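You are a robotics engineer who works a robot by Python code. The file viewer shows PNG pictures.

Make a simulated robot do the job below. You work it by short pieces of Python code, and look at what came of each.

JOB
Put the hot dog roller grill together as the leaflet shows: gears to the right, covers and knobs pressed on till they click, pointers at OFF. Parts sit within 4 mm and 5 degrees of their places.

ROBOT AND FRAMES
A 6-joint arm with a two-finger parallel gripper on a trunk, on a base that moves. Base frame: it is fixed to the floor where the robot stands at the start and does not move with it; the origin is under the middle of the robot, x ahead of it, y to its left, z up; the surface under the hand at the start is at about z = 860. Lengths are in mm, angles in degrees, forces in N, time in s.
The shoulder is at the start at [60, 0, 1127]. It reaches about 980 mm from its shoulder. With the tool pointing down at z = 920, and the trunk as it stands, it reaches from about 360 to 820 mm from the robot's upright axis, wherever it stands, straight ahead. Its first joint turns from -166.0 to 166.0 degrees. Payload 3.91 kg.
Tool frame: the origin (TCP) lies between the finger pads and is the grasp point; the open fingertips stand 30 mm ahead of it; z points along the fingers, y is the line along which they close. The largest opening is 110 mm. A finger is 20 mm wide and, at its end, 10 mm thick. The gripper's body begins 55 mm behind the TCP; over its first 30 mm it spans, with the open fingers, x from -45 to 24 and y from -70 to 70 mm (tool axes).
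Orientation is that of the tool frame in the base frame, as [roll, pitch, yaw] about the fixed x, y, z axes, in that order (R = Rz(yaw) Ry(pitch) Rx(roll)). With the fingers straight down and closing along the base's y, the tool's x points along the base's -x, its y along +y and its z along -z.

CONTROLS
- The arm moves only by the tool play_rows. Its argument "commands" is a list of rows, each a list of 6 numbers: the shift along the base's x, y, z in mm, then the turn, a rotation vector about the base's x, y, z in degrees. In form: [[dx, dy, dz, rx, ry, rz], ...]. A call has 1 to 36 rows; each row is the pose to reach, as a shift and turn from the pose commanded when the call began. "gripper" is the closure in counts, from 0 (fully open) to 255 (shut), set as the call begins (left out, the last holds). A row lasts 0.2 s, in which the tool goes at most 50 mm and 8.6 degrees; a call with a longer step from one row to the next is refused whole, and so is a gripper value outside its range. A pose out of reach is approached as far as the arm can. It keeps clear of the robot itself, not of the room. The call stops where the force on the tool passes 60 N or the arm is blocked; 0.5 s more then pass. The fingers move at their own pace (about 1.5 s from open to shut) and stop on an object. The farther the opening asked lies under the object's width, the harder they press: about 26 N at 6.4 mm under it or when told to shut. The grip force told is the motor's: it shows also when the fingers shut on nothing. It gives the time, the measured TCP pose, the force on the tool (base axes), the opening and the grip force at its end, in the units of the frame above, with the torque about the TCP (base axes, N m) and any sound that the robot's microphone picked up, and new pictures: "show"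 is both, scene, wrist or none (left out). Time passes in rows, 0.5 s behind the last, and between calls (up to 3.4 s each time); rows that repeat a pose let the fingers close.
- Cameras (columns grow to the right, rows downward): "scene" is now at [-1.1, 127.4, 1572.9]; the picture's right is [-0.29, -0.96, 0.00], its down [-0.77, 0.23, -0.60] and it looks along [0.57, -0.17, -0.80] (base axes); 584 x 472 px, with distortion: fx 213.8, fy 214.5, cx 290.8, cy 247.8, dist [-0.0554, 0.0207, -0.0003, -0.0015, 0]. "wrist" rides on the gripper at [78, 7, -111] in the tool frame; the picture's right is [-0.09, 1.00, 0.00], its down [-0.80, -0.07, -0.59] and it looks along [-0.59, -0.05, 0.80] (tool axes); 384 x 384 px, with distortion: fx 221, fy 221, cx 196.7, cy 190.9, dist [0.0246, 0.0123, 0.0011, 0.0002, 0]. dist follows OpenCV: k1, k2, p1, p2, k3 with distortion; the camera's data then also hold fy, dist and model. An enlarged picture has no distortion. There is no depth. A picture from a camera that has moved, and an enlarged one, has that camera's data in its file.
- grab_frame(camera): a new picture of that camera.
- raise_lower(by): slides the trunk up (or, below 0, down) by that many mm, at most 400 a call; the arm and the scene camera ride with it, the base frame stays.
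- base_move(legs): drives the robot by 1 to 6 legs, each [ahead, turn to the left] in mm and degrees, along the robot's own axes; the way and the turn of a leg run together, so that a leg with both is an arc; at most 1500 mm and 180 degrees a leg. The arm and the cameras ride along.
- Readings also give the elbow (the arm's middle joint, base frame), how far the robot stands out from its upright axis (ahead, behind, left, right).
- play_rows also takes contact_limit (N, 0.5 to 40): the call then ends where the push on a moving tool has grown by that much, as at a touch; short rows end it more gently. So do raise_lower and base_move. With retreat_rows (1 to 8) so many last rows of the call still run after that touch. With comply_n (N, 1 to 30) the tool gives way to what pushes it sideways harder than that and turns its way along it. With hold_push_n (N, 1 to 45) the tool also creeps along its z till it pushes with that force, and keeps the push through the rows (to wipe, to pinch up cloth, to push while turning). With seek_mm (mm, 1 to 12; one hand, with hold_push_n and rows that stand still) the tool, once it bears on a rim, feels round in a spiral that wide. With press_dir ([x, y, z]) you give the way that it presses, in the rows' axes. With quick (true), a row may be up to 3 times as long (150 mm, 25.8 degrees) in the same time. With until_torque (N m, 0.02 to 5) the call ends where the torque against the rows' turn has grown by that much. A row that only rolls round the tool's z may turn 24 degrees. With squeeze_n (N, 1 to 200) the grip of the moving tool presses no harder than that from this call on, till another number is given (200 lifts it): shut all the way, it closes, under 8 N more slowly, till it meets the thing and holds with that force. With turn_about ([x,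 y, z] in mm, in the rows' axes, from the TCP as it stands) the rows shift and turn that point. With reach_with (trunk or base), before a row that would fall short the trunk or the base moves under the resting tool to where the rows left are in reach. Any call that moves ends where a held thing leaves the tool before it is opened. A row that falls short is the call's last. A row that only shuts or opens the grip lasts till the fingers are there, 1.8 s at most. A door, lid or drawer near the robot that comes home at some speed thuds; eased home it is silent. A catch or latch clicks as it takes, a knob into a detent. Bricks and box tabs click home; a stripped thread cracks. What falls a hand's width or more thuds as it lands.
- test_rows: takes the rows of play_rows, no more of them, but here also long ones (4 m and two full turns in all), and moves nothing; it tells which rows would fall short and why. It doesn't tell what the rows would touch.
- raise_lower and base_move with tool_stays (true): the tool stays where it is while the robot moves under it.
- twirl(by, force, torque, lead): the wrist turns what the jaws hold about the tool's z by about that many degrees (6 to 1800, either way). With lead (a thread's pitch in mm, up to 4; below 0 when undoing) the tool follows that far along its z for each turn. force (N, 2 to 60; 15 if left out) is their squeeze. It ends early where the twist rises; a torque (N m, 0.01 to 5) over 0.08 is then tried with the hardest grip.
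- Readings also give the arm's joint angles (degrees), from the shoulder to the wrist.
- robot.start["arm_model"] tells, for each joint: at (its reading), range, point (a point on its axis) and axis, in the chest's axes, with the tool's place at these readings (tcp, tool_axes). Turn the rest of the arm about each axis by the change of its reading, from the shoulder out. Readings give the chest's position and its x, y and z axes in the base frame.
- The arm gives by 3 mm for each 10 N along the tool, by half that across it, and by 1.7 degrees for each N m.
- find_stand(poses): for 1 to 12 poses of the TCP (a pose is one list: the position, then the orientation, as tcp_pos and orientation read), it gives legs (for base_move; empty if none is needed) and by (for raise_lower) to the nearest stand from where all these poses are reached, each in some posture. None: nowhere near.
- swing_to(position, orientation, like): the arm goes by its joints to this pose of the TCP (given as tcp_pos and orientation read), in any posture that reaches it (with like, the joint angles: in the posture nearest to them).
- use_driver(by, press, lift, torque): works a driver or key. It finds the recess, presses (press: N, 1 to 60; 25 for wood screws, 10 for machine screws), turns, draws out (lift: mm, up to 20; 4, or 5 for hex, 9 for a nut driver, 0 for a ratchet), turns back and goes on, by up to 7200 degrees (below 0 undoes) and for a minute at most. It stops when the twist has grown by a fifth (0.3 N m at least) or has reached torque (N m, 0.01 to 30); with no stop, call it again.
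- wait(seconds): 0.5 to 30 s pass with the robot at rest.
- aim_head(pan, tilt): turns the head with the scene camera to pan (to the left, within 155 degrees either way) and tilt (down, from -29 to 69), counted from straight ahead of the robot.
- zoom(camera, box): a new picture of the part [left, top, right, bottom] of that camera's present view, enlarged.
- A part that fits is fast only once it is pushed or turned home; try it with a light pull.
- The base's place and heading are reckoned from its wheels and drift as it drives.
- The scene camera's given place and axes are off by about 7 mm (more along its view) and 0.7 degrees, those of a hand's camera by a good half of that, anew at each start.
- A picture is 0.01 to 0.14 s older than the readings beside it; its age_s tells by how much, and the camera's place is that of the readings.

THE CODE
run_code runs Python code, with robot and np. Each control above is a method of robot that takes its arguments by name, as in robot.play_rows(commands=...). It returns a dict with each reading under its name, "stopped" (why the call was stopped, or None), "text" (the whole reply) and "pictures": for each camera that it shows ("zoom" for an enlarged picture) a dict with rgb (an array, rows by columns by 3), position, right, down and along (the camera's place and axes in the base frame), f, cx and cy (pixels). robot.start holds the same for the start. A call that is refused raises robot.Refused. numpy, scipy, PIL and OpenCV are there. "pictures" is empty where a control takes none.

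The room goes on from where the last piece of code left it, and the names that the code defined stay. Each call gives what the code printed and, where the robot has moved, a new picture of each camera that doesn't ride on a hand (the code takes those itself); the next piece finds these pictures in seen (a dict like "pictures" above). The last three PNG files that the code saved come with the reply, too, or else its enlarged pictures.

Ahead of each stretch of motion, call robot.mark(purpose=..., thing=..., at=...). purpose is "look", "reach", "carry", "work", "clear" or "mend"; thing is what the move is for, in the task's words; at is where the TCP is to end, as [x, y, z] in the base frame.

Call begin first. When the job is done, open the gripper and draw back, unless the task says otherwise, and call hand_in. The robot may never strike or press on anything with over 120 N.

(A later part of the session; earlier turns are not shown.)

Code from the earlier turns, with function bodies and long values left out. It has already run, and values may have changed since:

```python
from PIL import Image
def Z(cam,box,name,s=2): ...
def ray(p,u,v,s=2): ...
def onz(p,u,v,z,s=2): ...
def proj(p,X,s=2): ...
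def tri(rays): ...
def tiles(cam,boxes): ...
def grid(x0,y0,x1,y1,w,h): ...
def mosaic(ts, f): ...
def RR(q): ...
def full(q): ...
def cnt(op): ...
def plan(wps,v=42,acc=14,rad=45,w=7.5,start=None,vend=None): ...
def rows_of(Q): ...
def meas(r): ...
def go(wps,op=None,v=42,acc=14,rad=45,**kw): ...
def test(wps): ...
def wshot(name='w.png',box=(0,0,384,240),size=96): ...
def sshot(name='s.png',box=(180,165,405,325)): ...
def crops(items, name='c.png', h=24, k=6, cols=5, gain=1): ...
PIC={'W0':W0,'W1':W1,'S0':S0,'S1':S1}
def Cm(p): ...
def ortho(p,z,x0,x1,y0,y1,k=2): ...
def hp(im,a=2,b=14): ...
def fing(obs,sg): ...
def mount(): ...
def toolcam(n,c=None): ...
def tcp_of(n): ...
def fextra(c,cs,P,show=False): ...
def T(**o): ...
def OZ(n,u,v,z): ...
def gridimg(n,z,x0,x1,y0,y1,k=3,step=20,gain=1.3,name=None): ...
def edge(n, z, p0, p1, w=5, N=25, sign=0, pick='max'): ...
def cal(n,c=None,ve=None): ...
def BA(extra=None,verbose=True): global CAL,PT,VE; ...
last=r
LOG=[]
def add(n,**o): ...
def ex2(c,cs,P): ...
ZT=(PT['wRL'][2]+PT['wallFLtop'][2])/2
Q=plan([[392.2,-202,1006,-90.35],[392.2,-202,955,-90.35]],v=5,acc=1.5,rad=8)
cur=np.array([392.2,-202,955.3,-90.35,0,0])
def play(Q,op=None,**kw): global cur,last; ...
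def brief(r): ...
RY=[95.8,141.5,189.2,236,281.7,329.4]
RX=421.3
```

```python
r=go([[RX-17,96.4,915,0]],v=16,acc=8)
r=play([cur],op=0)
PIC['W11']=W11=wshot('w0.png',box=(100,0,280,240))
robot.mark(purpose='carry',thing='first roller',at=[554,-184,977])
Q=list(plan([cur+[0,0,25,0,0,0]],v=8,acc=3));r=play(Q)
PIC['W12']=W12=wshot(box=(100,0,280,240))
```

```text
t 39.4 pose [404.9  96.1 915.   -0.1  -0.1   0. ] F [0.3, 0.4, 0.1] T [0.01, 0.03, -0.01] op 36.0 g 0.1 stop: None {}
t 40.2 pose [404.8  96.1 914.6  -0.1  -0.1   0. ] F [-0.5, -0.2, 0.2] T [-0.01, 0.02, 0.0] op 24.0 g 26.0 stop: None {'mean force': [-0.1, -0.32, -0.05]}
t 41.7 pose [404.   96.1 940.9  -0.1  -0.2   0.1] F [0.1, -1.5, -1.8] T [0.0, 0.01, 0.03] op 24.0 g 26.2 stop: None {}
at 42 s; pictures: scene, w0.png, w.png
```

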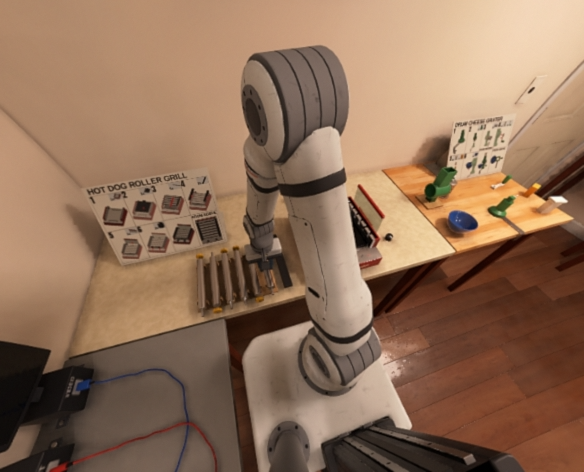

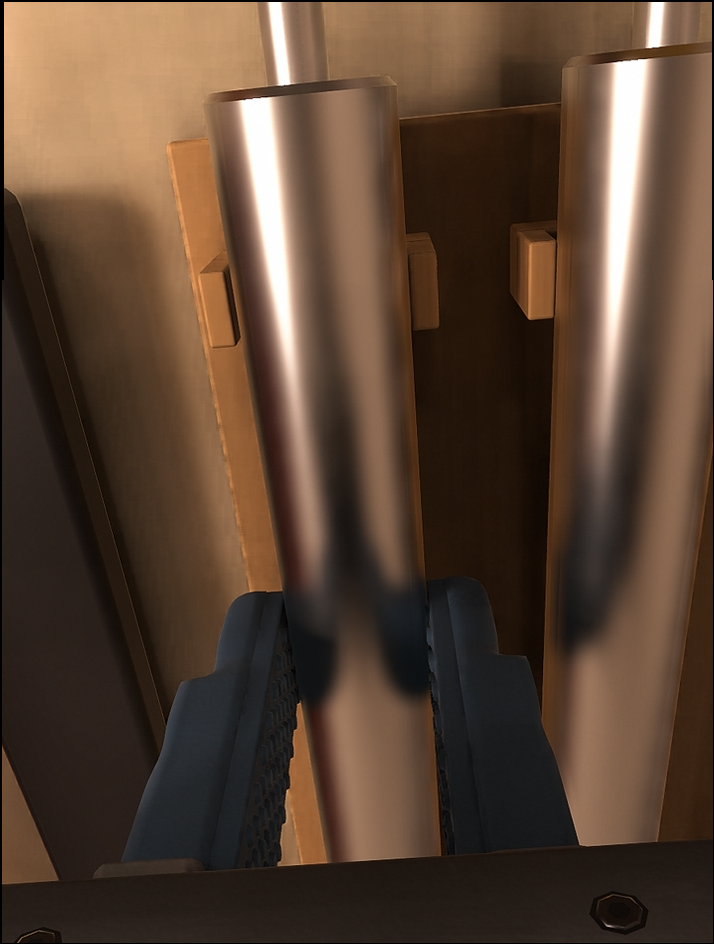

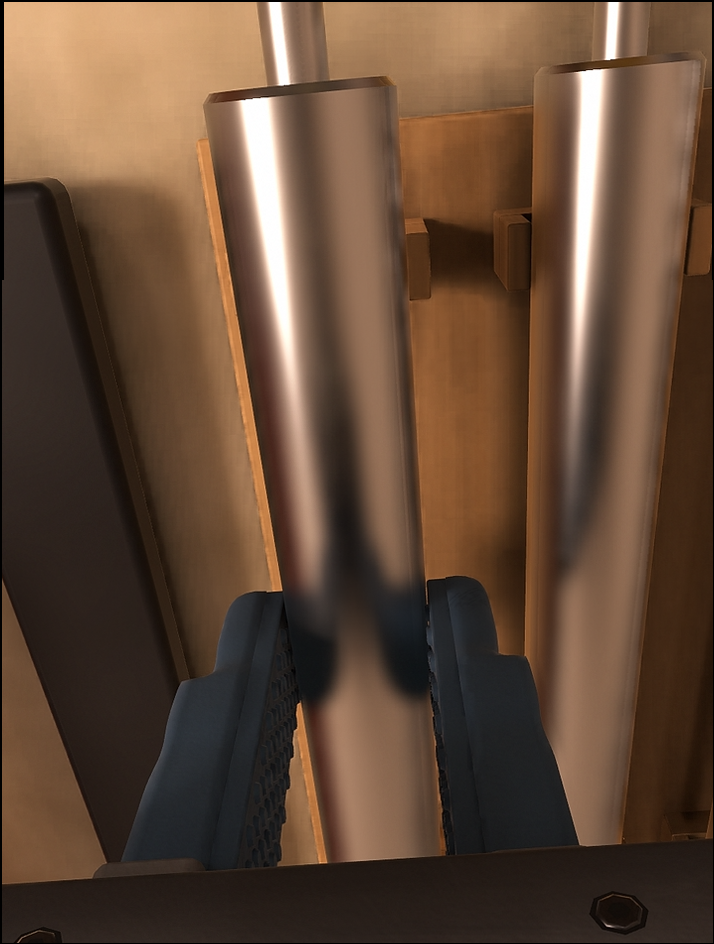

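```python
SX=[410.3+36*i for i in range(6)]
r=go([[RX-12,90,1035,-4],[SX[4],-183.7,1035,-90.1],[SX[4],-183.7,1011,-90.1]],v=30,acc=8,rad=[50,20])
PIC['W13']=W13=wshot();PIC['S13']=S13=sshot(box=(260,150,405,295))
print(tcp_of('W13')[0])
```

```text
t 45.8 pose [ 555.3 -184.7 1011.1  -90.     0.2    0.2] F [0.8, 0.2, -1.9] T [0.0, -0.02, -0.04] op 24.0 g 25.7 stop: None {}
[ 554.8 -184.9 1012.5]
at 46 s; pictures: scene, w.png, s.png
```

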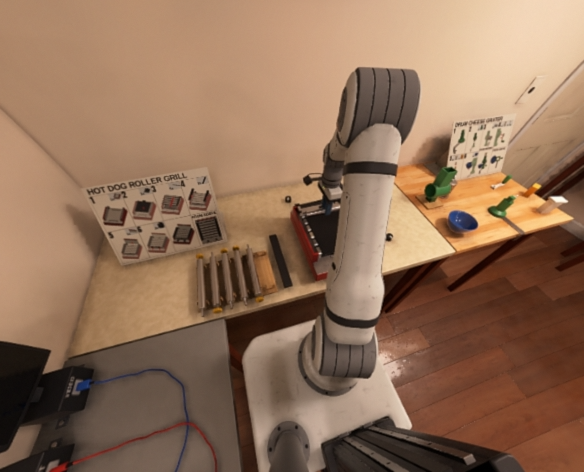

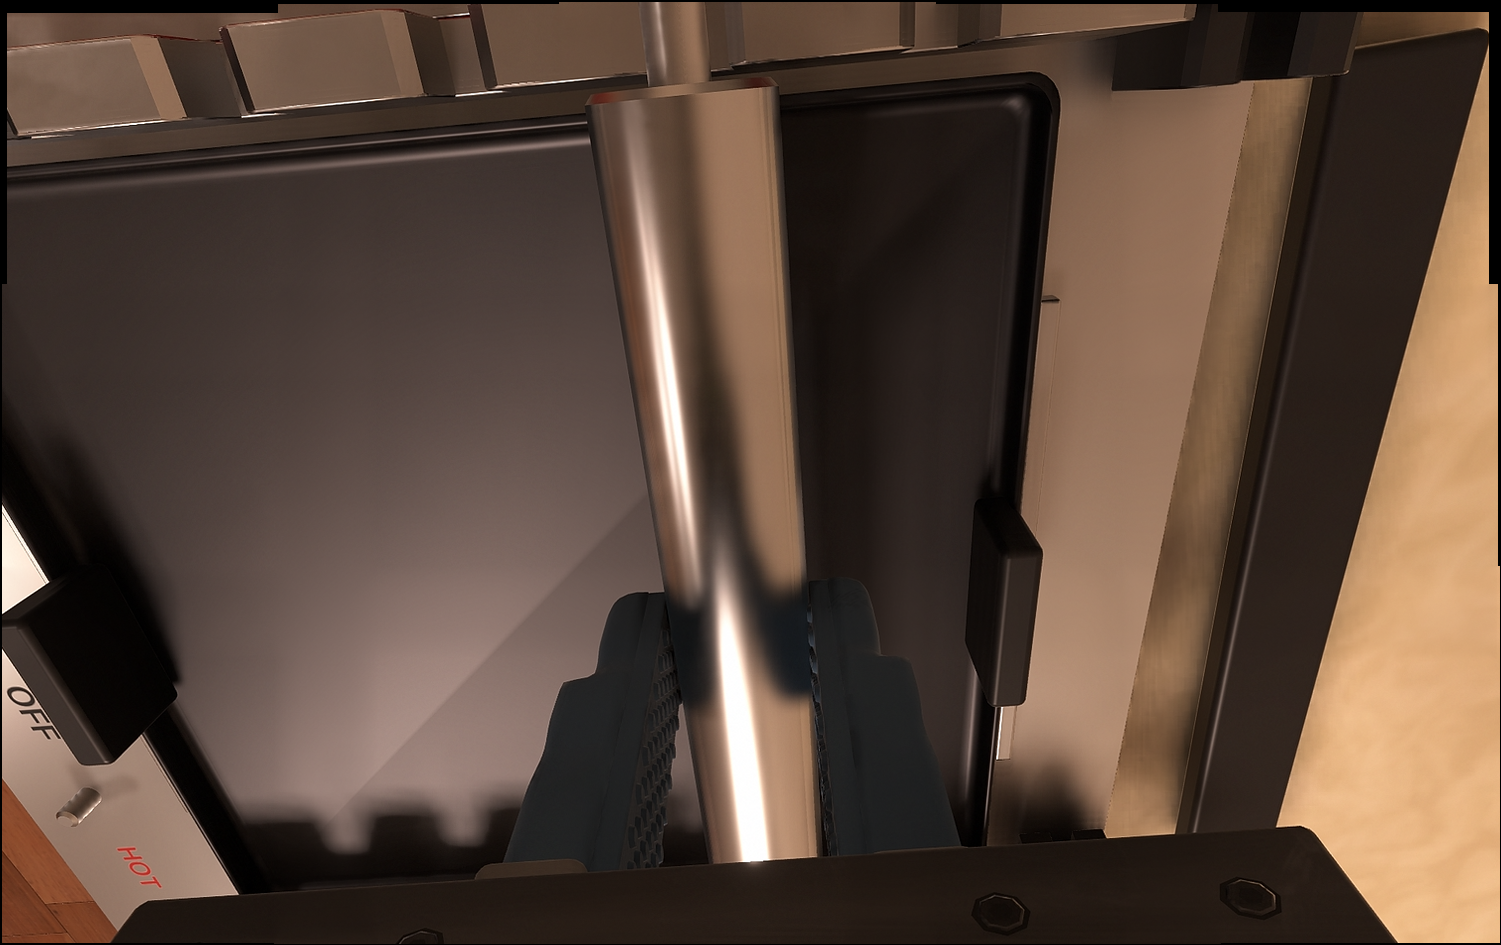

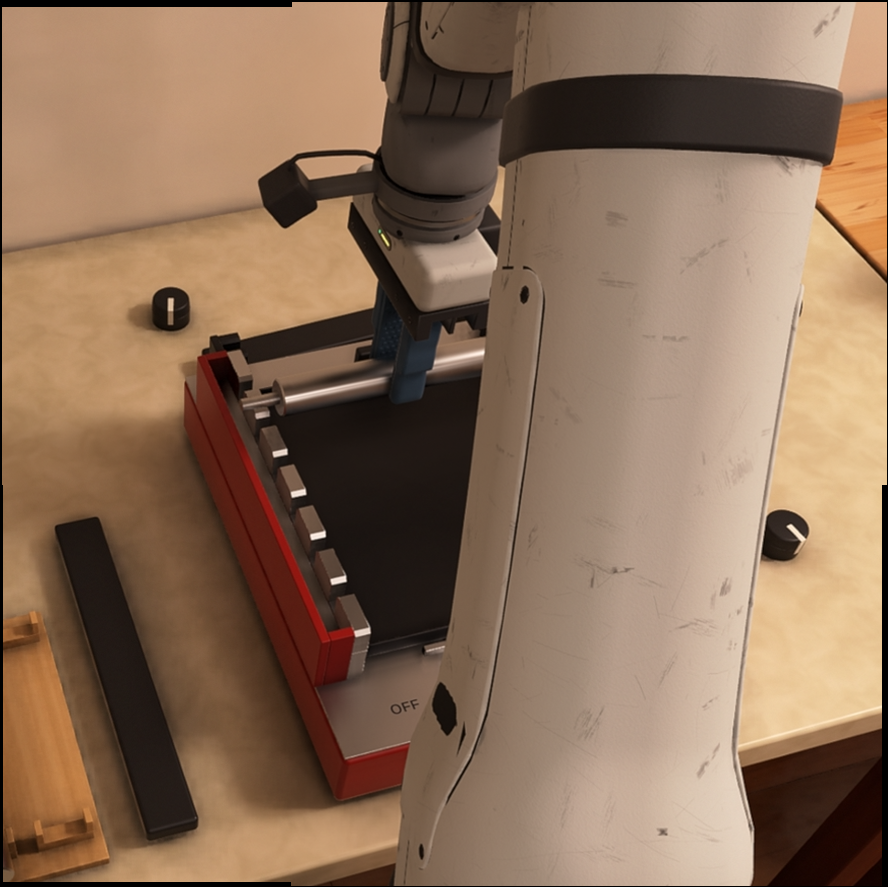

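```python
def hov(n,x,side=1,name='a.png',dz=21.3):
    zr=tcp_of(n)[0][2]-dz
    y0,y1=(-125,-80) if side>0 else (-322,-277)
    a=gridimg(n,ZT,x-60,x+60,y0,y1,10,step=5,gain=1.5);b=gridimg(n,zr,x-60,x+60,y0,y1,10,step=5,gain=1.5)
    Image.fromarray(np.hstack([a,b])).save(name)
hov('W13',555)
zr=tcp_of('W13')[0][2]-21.3
print([OZ('W13',*q,ZT) for q in [(163,120),(255,112),(405,98),(497,88),(745,64),(899,50),(1001,36)]])
print([OZ('W13',*q,zr) for q in [(682,85),(646,60),(709,60),(587,110),(779,100),(711,860),(818,855)]])
print('tray',edge('W13',935.5,(480,-103),(535,-103),w=2,sign=1),edge('W13',935.5,(614,-115),(614,-170),w=3,sign=1))
```

```text
[array([ 477.1, -100.1,  968.3]), array([ 490.9, -100.2,  968.3]), array([ 513.2, -100.3,  968.3]), array([ 526.8, -100.1,  968.3]), array([ 562.8, -100.1,  968.3]), array([ 584.7, -100.2,  968.3]), array([599.1, -99.8, 968.3])]
[array([ 555. , -102.2,  991.2]), array([550.9, -99.5, 991.2]), array([ 558.6, -100. ,  991.2]), array([ 542.8, -103.8,  991.2]), array([ 566.8, -104.6,  991.2]), array([ 543.7, -233.1,  991.2]), array([ 566.4, -233.5,  991.2])]
tray (array([ 480. , -103.6]), array([ 535. , -103.7]), -0.1, 0.02) (array([ 615.9, -115. ]), array([ 615.9, -170. ]), -90.03, 0.01)
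at 46 s; pictures: a.png
```

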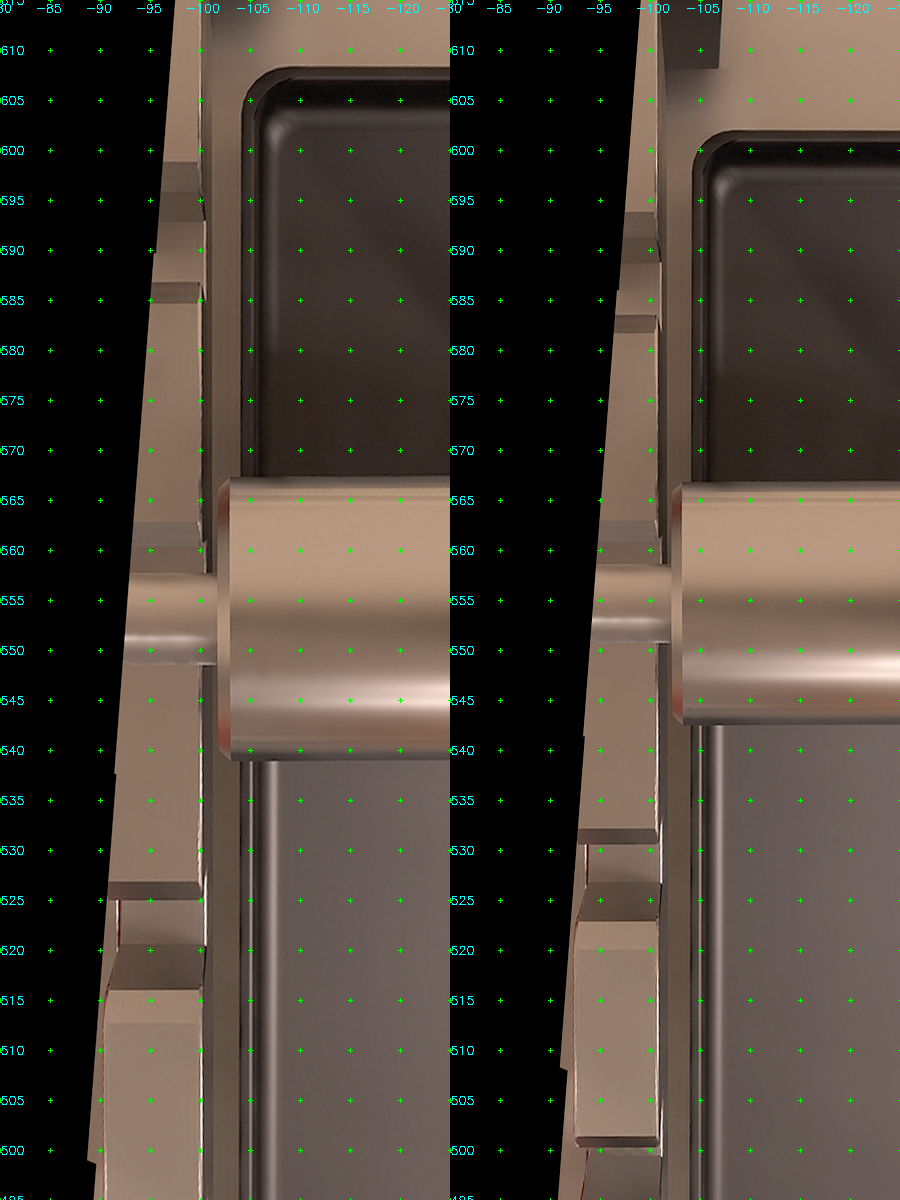

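```python
Q=plan([[555.3,-183.7,1002,-90.1],[555.3,-183.7,973,-90.1]],v=5,acc=2.5,rad=5)
r=play(Q,contact_limit=3)
PIC['W14']=W14=wshot()
```

```text
t 48.4 pose [ 555.6 -184.3  976.5  -90.     0.1    0.2] F [-0.1, 0.8, -1.6] T [-0.02, 0.0, -0.06] op 24.0 g 26.2 stop: stopped in row 10: the force on the tool changed by as much as was asked; the commanded pose now lies on the row's line, as far along as the tool got {}
at 48 s; pictures: scene, w.png
```

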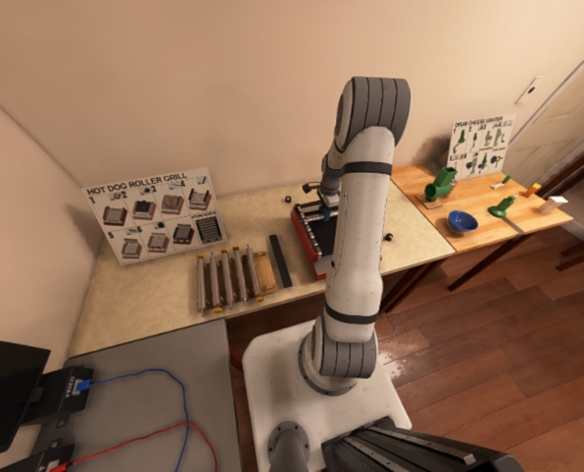

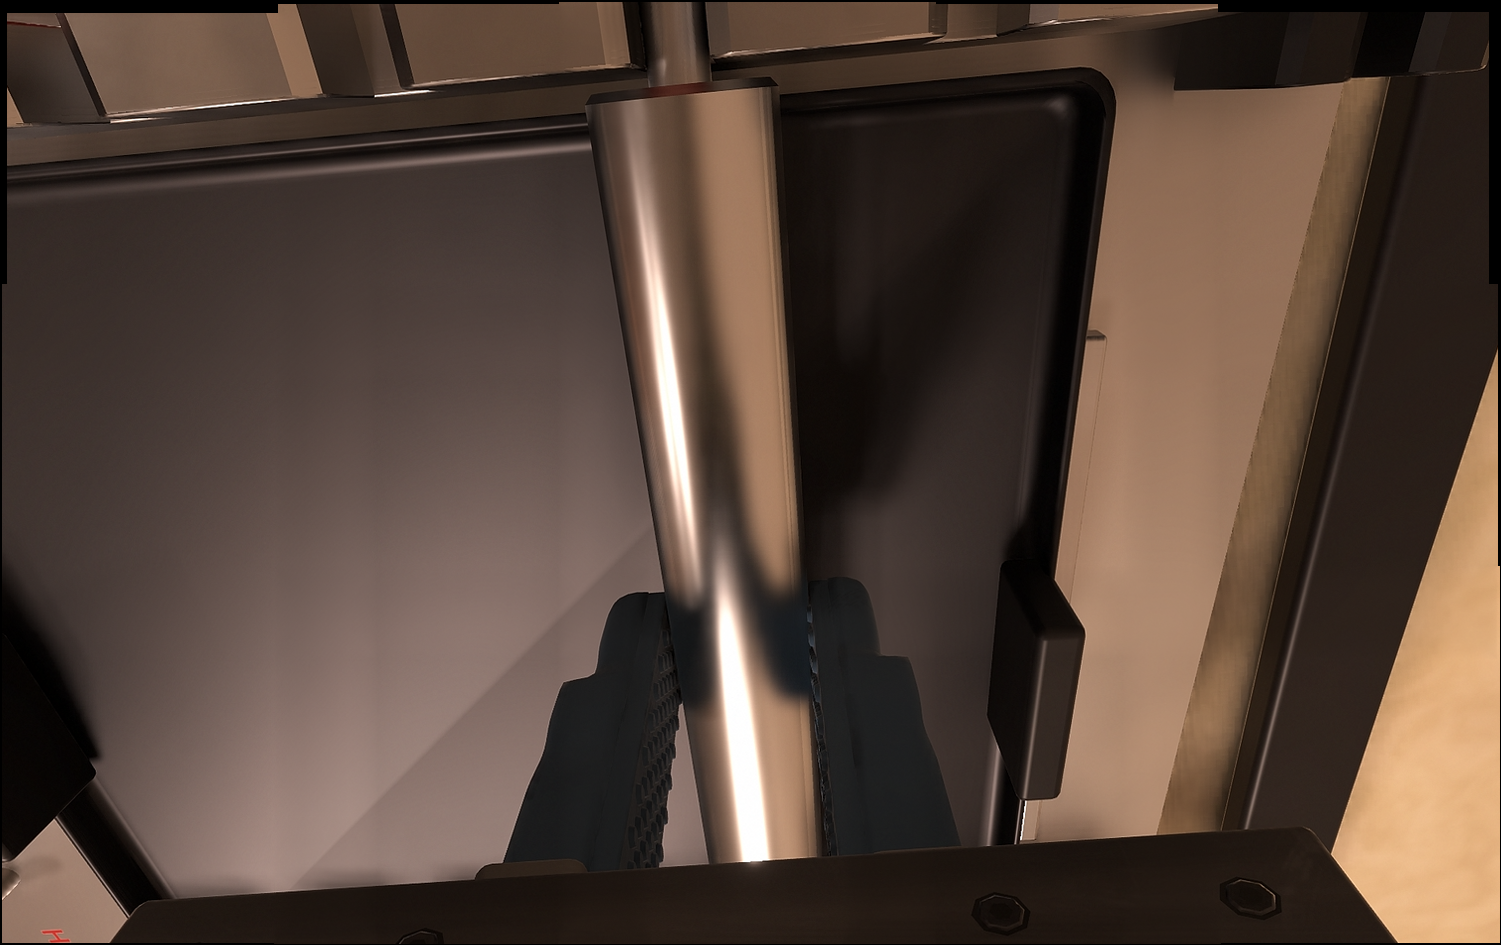

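```python
def release(op,thing):
    robot.mark(purpose='clear',thing=thing,at=[float(cur[0]),float(cur[1]),1025])
    return play([cur],op=op)
def pick(y,off,thing):
    x=421.3-off
    robot.mark(purpose='reach',thing=thing,at=[x,y,915])
    Q=list(plan([[cur[0],cur[1],1030,cur[3]],[x,y,1030,0],[x,y,915,0]],rad=[28,55],acc=11))
    r=play(Q,op=36)
    assert not r['stopped'] and np.linalg.norm(r['ft_force'])<4
    return play([cur],op=0)
release(36,'first roller')
r=pick(141.8,34,'second roller')
PIC['W15']=W15=wshot('w0.png',box=(100,0,280,240))
robot.mark(purpose='carry',thing='second roller',at=[591,-235,977])
r=play(plan([cur+[0,0,22,0,0,0]],v=7,acc=3))
PIC['W16']=W16=wshot(box=(100,0,280,240))
```

```text
t 48.9 pose [ 555.6 -184.3  976.9  -90.     0.1    0.2] F [-0.2, -0.7, -0.8] T [-0.02, 0.0, -0.02] op 36.3 g 0.0 stop: None {'mean force': [0.26, 0.24, -0.36]}
t 53.2 pose [387.2 141.1 915.2   0.   -0.1   0.2] F [-0.4, 0.5, 0.7] T [-0.02, 0.02, 0.0] op 36.3 g 0.0 stop: None {}
t 54.0 pose [387.7 141.4 915.5  -0.    0.    0.2] F [-0.6, -0.2, 0.2] T [0.01, -0.04, 0.0] op 24.1 g 25.9 stop: None {'mean force': [-0.18, 0.65, 0.1]}
t 55.5 pose [387.3 141.7 938.3   0.1  -0.1  -0. ] F [-0.8, -0.1, -2.3] T [0.02, 0.04, 0.01] op 24.1 g 25.8 stop: None {}
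at 56 s; pictures: scene, w0.png, w.png
```

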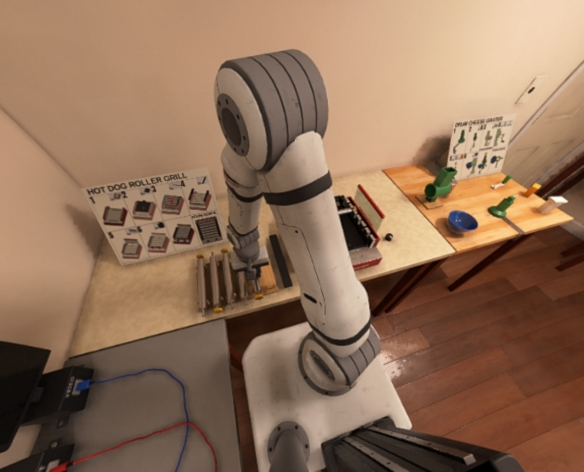

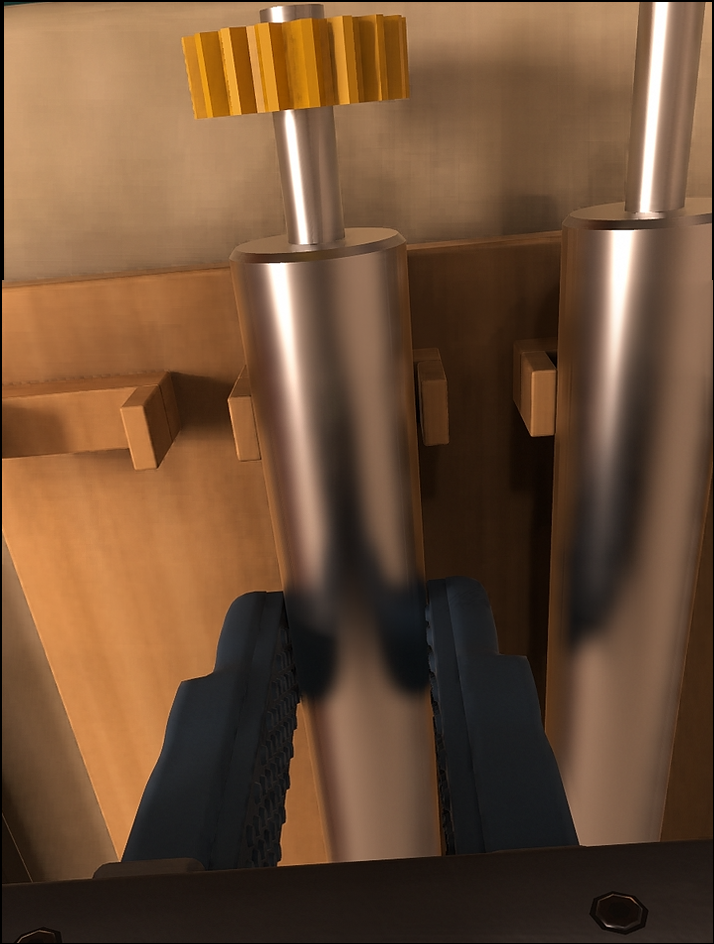

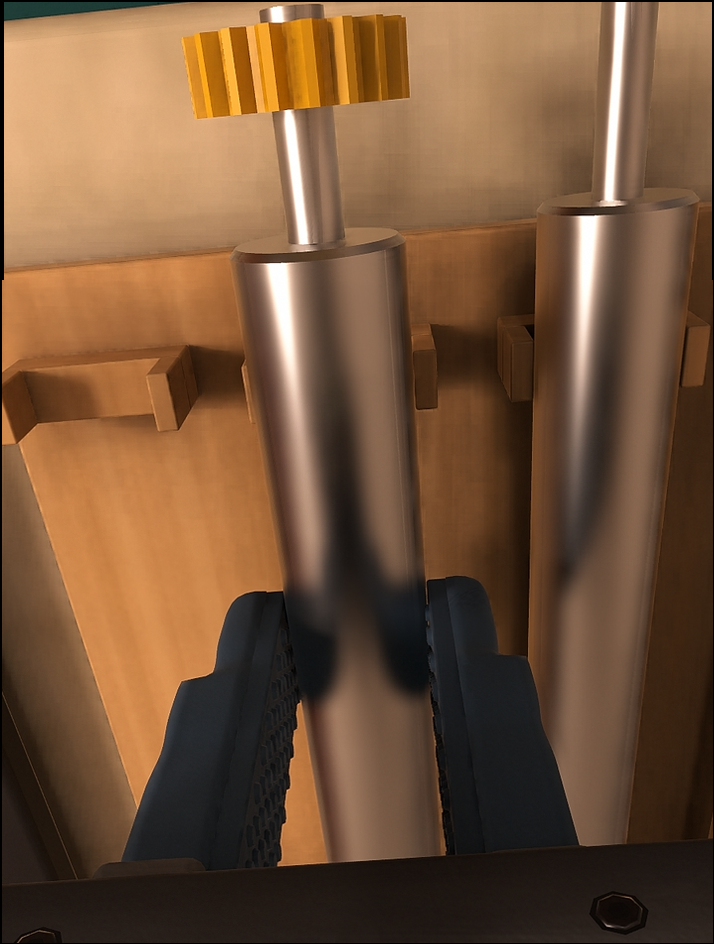

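```python
tc=toolcam('W16');print(onz(tc,317,238,22.3,1))
r=play(plan([[392,136,1030,3],[591.2,-235.3,1030,89.9],[591.2,-235.3,1011,89.9]],v=22,acc=5,rad=[50,18]))
PIC['W17']=W17=wshot();PIC['S17']=S17=sshot(box=(260,150,405,295))
print(tcp_of('W17')[0]);hov('W17',580,-1,dz=22.3)
```

```text
[65.9  0.4 22.3]
t 61.5 pose [ 591.6 -236.9 1010.9   89.7   -0.2   -0.1] F [-0.2, -0.3, -1.3] T [-0.04, -0.03, -0.02] op 24.1 g 26.3 stop: None {}
[ 592.2 -235.7 1011.2]
at 62 s; pictures: scene, w.png, s.png, a.png
```

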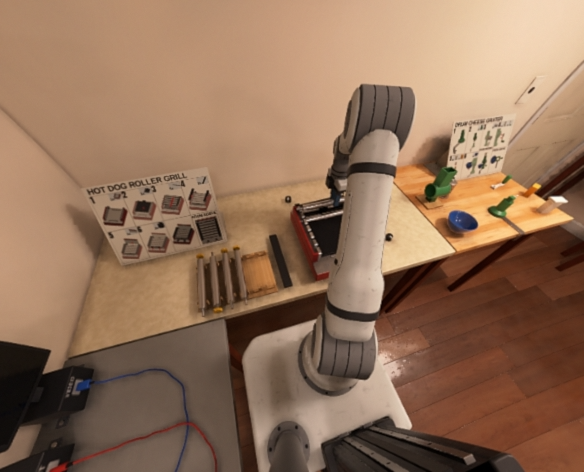

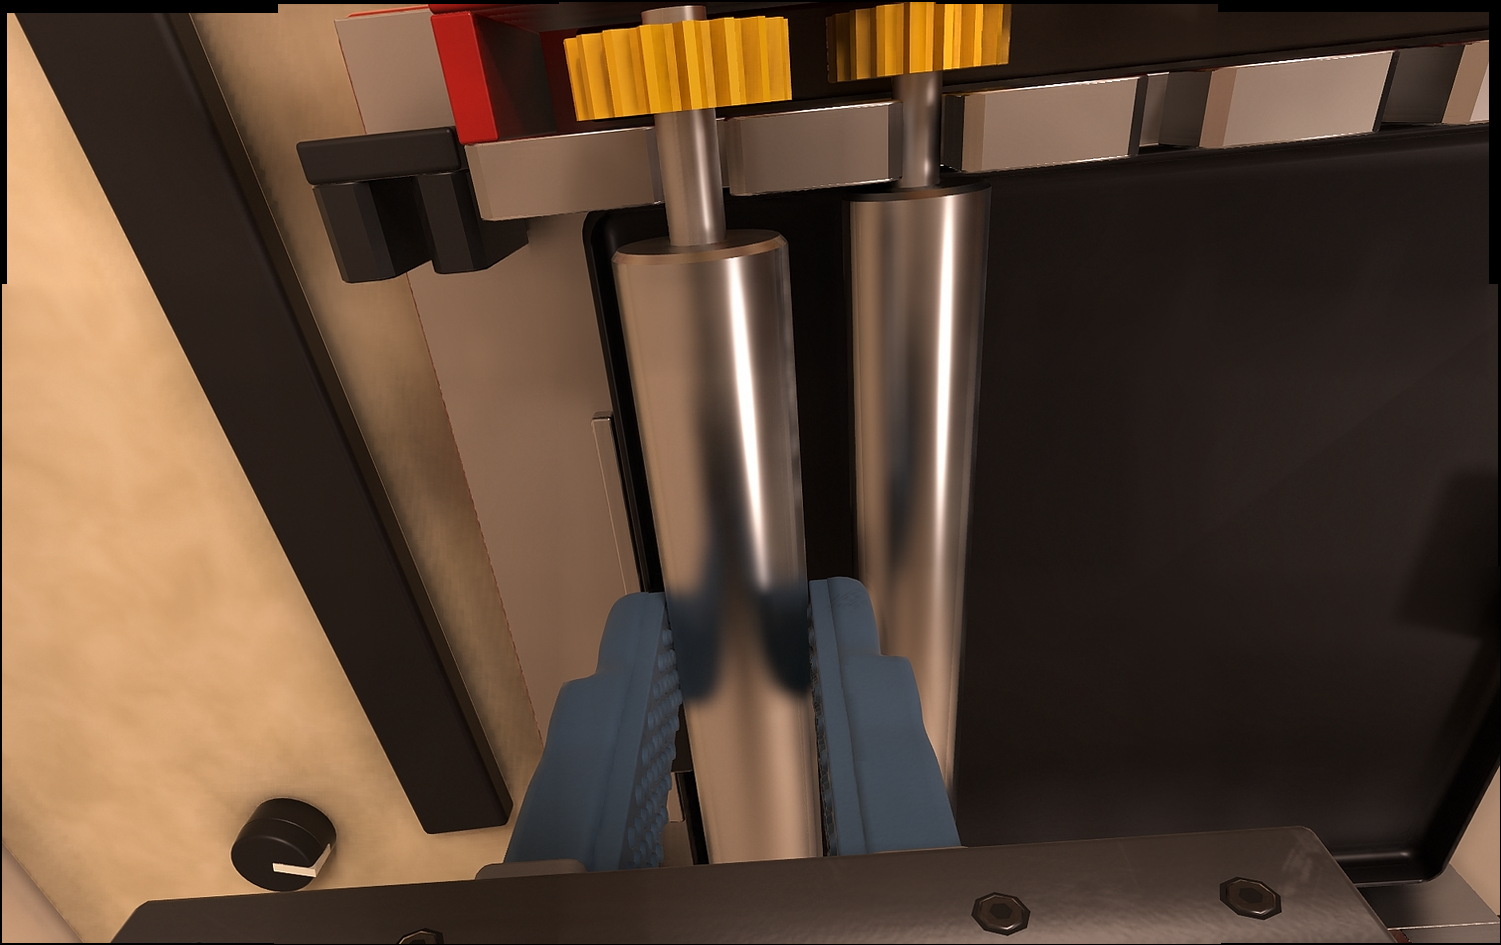

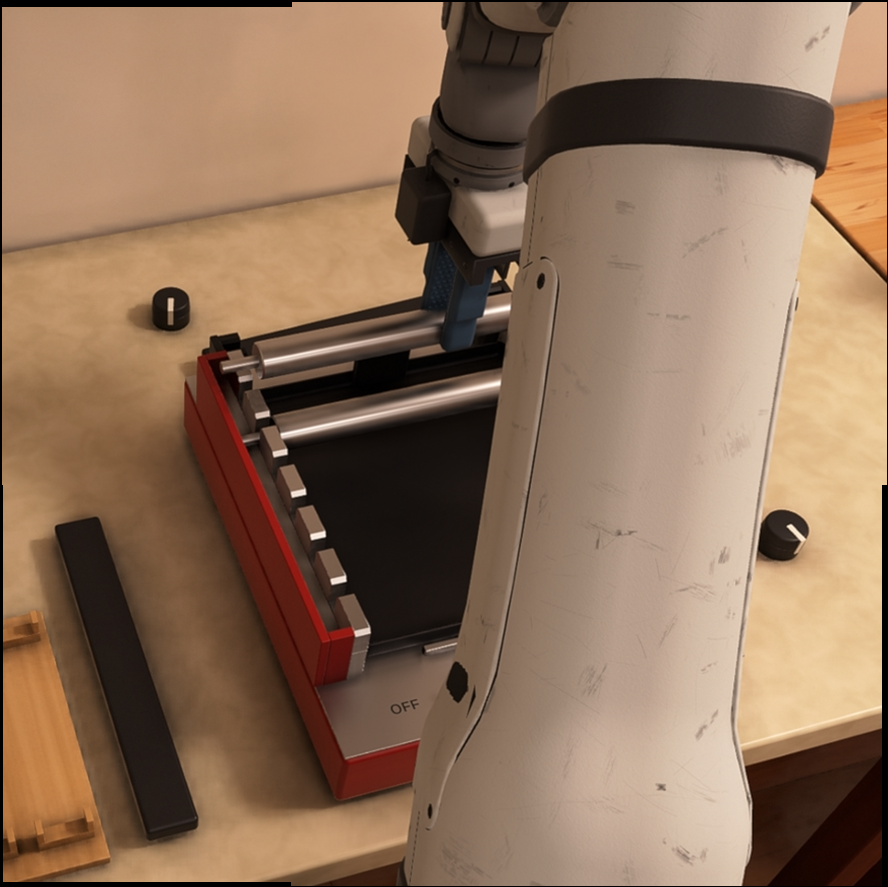

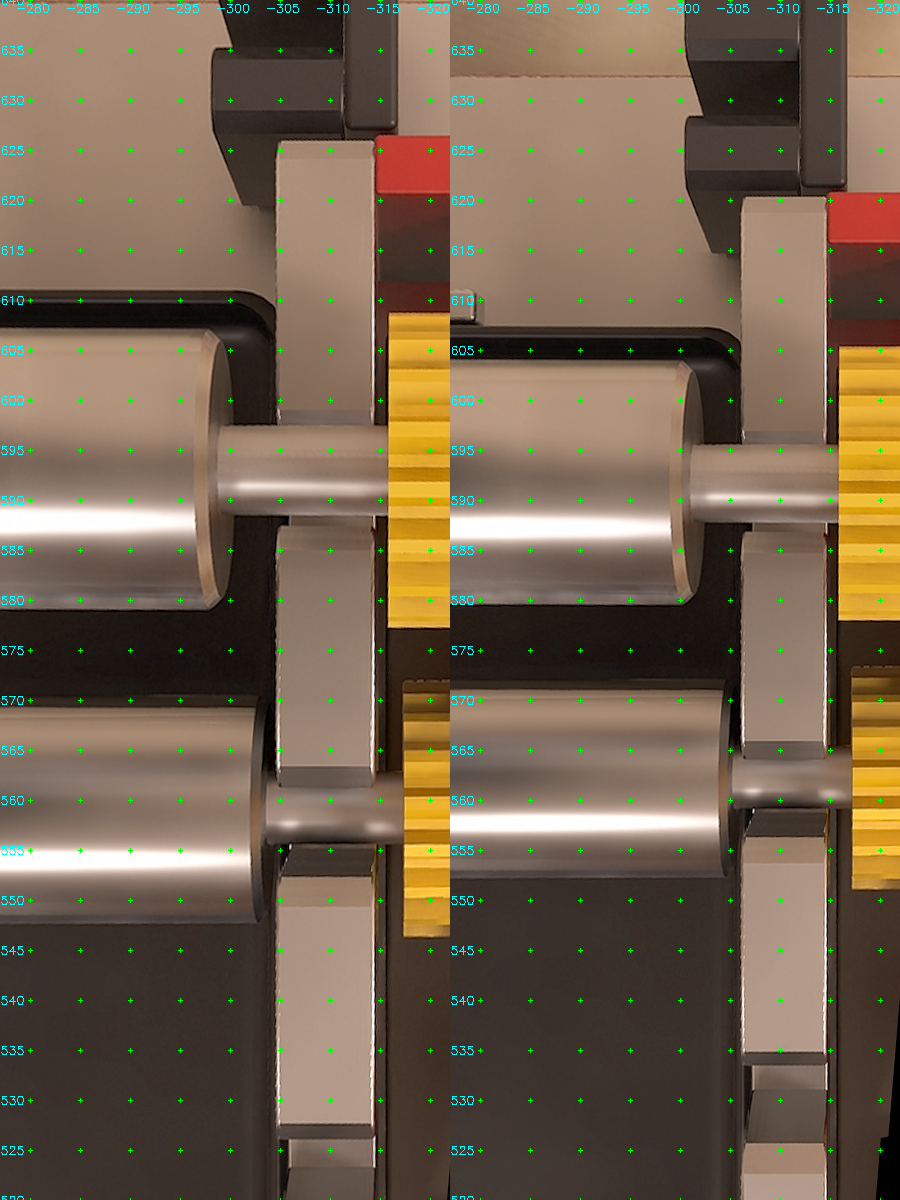

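```python
def lower(x,y,yaw,z=973):
    return play(plan([[x,y,1003,yaw],[x,y,z,yaw]],v=5,acc=2.5,rad=5),contact_limit=3)
r=lower(591.7,-236.2,90.1)
PIC['W18']=W18=wshot()
```

```text
t 64.0 pose [ 592.  -236.2  977.1   89.9    0.2   -0.1] F [-0.6, -0.5, 0.0] T [0.01, 0.05, -0.03] op 24.1 g 26.3 stop: stopped in row 10: the force on the tool changed by as much as was asked; the commanded pose now lies on the row's line, as far along as the tool got {}
at 64 s; pictures: scene, w.png
```

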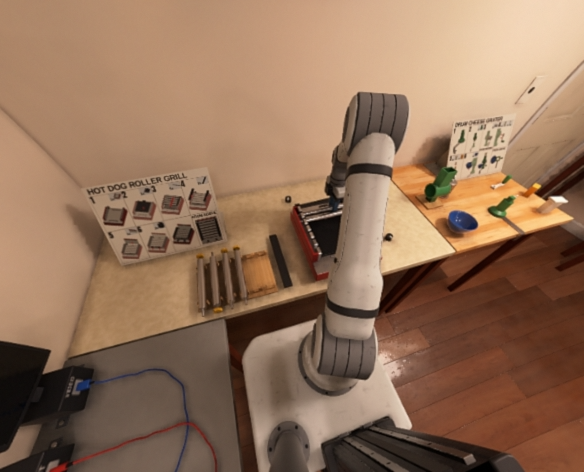

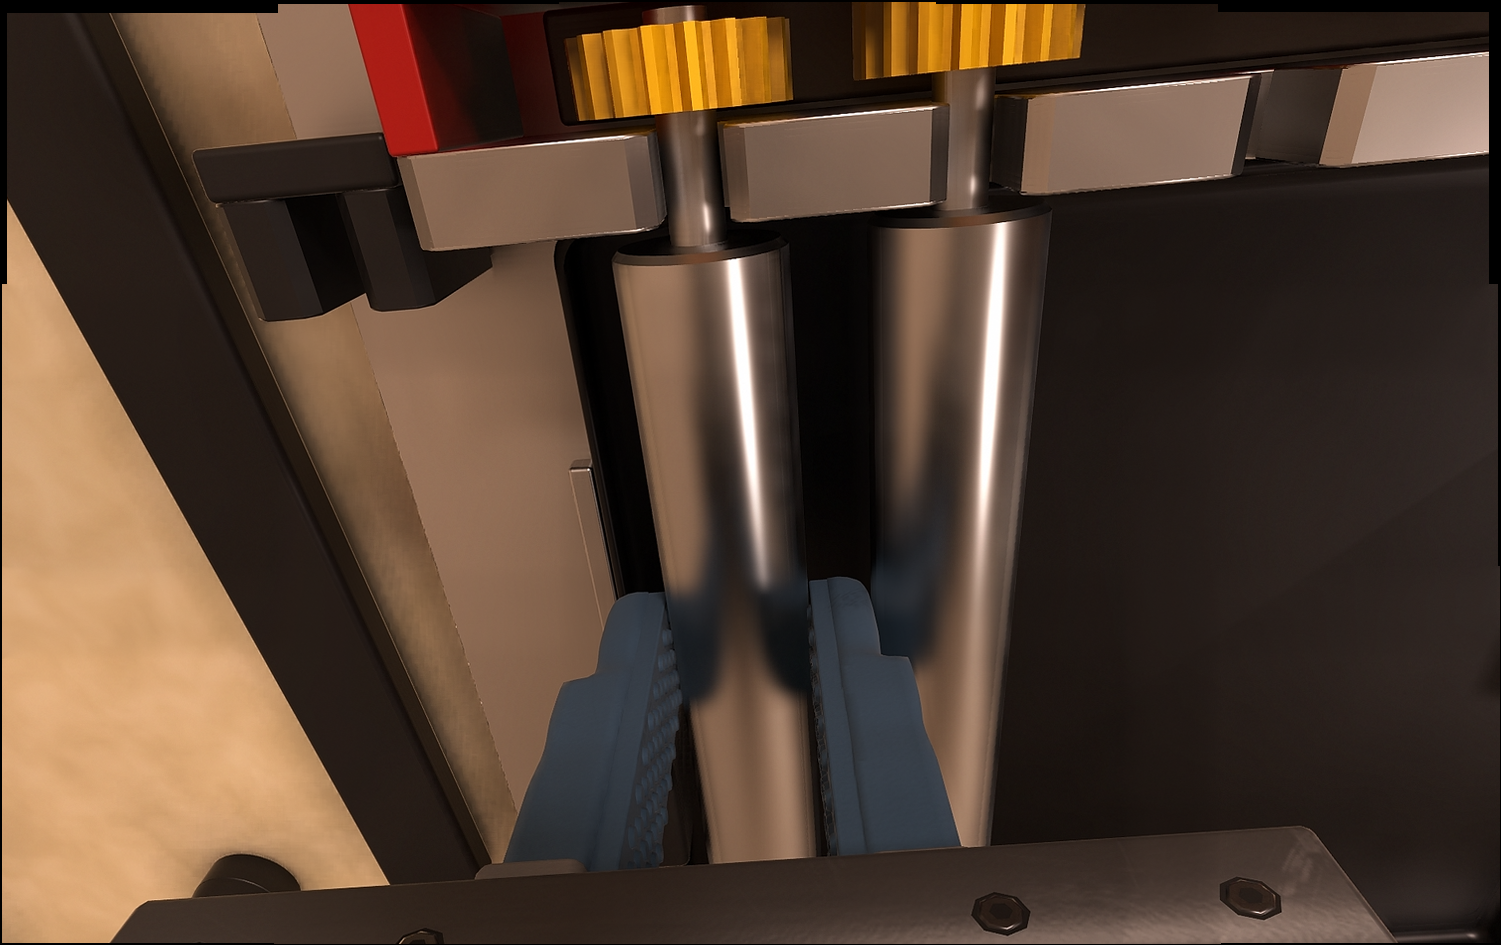

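```python
def release(thing,dx):
    robot.mark(purpose='clear',thing=thing,at=[float(cur[0]+dx),float(cur[1]),1003])
    r=play([cur+[dx,0,0,0,0,0]],op=27.6)
    assert r['grasp_force']<8 and r['opening']>26
    return play(plan([[cur[0],cur[1],1003,cur[3]]],v=16,acc=12))
release('second roller',0.5)
r=pick(189.4,17,'third roller')
PIC['W19']=W19=wshot('w0.png',box=(100,0,280,240))
def carry(x,y,yaw,thing,v=28,acc=6):
    robot.mark(purpose='carry',thing=thing,at=[x,y,977])
    return play(plan([[cur[0],cur[1],1032,0],[x,y,1032,yaw],[x,y,1011,yaw]],v=v,acc=acc,rad=[60,19]))
assert 23<r['opening']<25
r=carry(519.3,-183.7,-90.1,'third roller')
PIC['W20']=W20=wshot();print(tcp_of('W20')[0]);hov('W20',520,dz=22.3)
```

```text
t 64.9 pose [ 592.5 -236.2  976.9   89.9    0.2   -0.1] F [0.1, 0.1, -0.3] T [-0.03, -0.01, 0.0] op 28.3 g 0.1 stop: None {}
t 66.2 pose [ 592.7 -236.5 1003.2   89.9    0.2   -0.1] F [-0.2, -0.2, -0.1] T [0.02, 0.01, -0.02] op 28.3 g 0.1 stop: None {}
t 70.4 pose [404.5 188.3 917.1   0.   -0.2   0.3] F [0.4, 0.1, -0.6] T [0.02, 0.01, -0.03] op 35.9 g 0.0 stop: None {}
t 71.2 pose [404.7 188.3 916.7   0.   -0.2   0.3] F [0.1, 0.1, 0.8] T [0.03, -0.02, -0.01] op 24.2 g 26.2 stop: None {'mean force': [0.07, -0.08, -0.33]}
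t 76.3 pose [ 521.9 -183.9 1011.1  -90.3    0.3    0.3] F [0.3, -0.3, -1.3] T [0.03, 0.01, -0.03] op 24.2 g 25.6 stop: None {}
[ 519.8 -183.7 1010.9]
at 76 s; pictures: scene, w0.png, w.png, a.png
```

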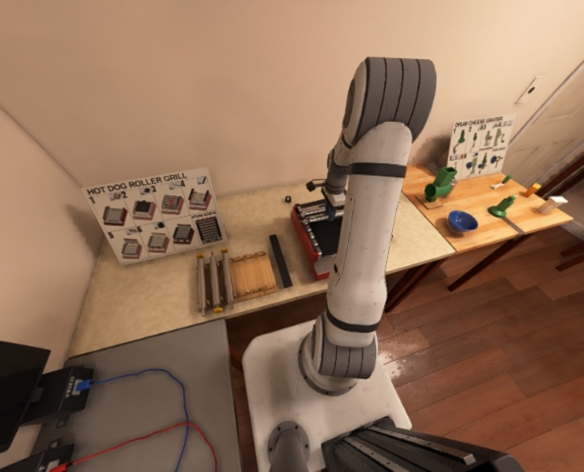

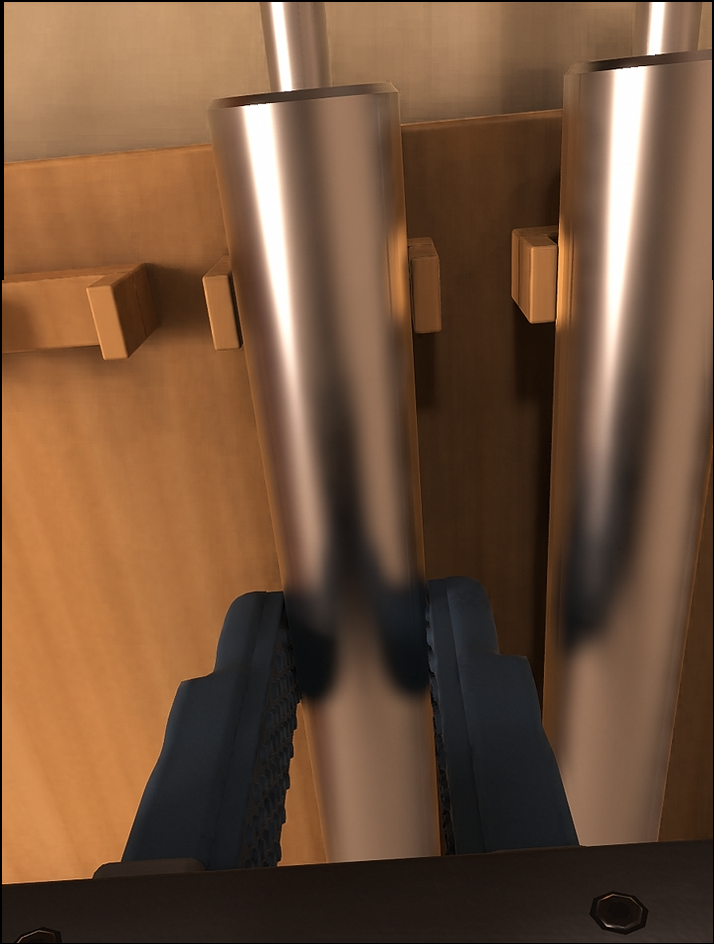

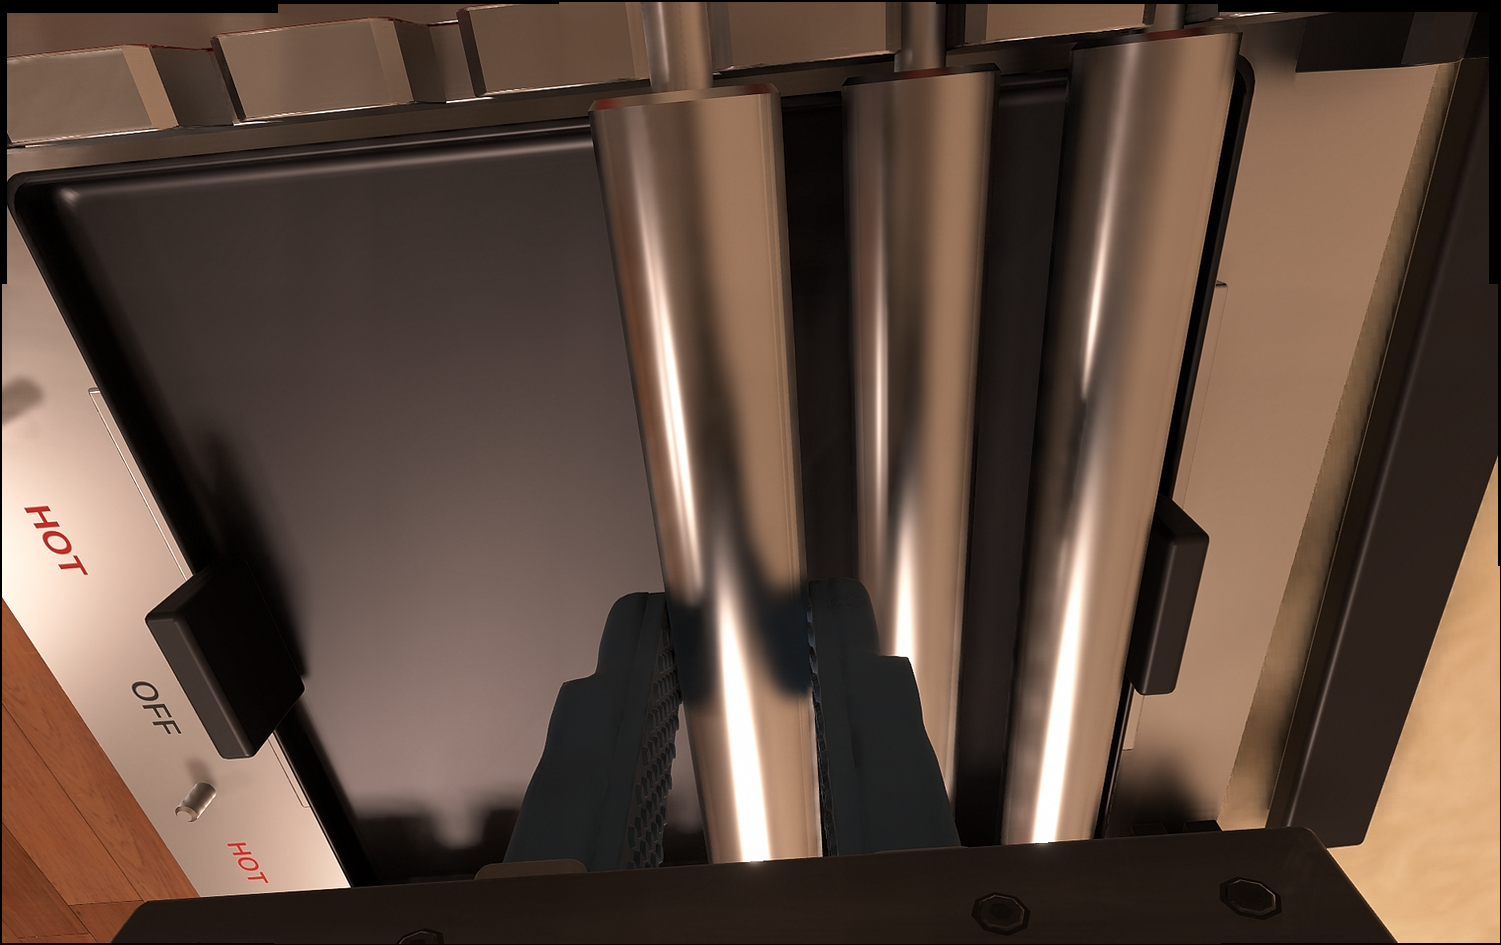

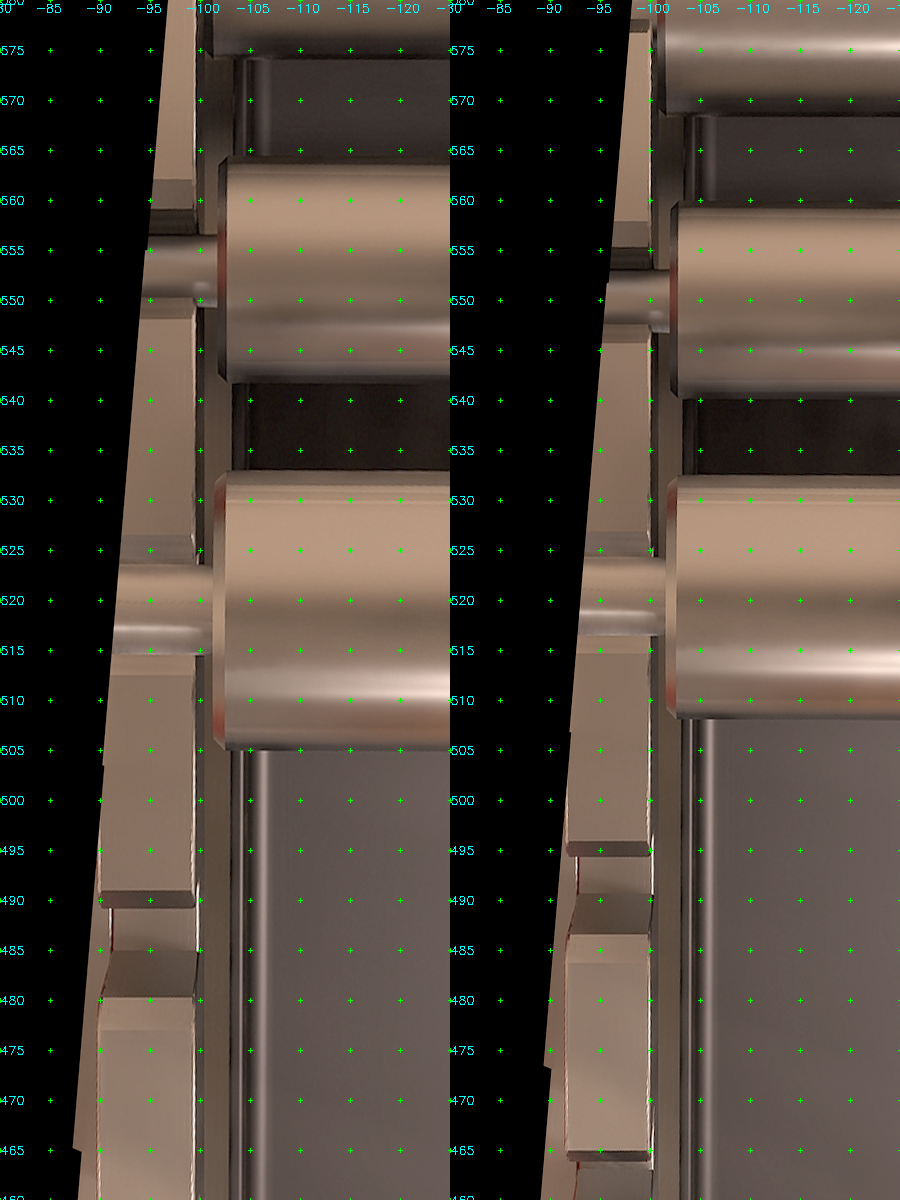

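```python
r=lower(518.3,-183.7,-90.0)
PIC['W21']=W21=wshot(box=(60,0,330,240))
```

```text
t 78.8 pose [ 518.1 -183.6  976.8  -90.1    0.1   -0.1] F [3.0, -0.5, -0.7] T [0.09, -0.04, 0.01] op 24.2 g 25.8 stop: stopped in row 10: the force on the tool changed by as much as was asked; the commanded pose now lies on the row's line, as far along as the tool got {}
at 79 s; pictures: scene, w.png
```

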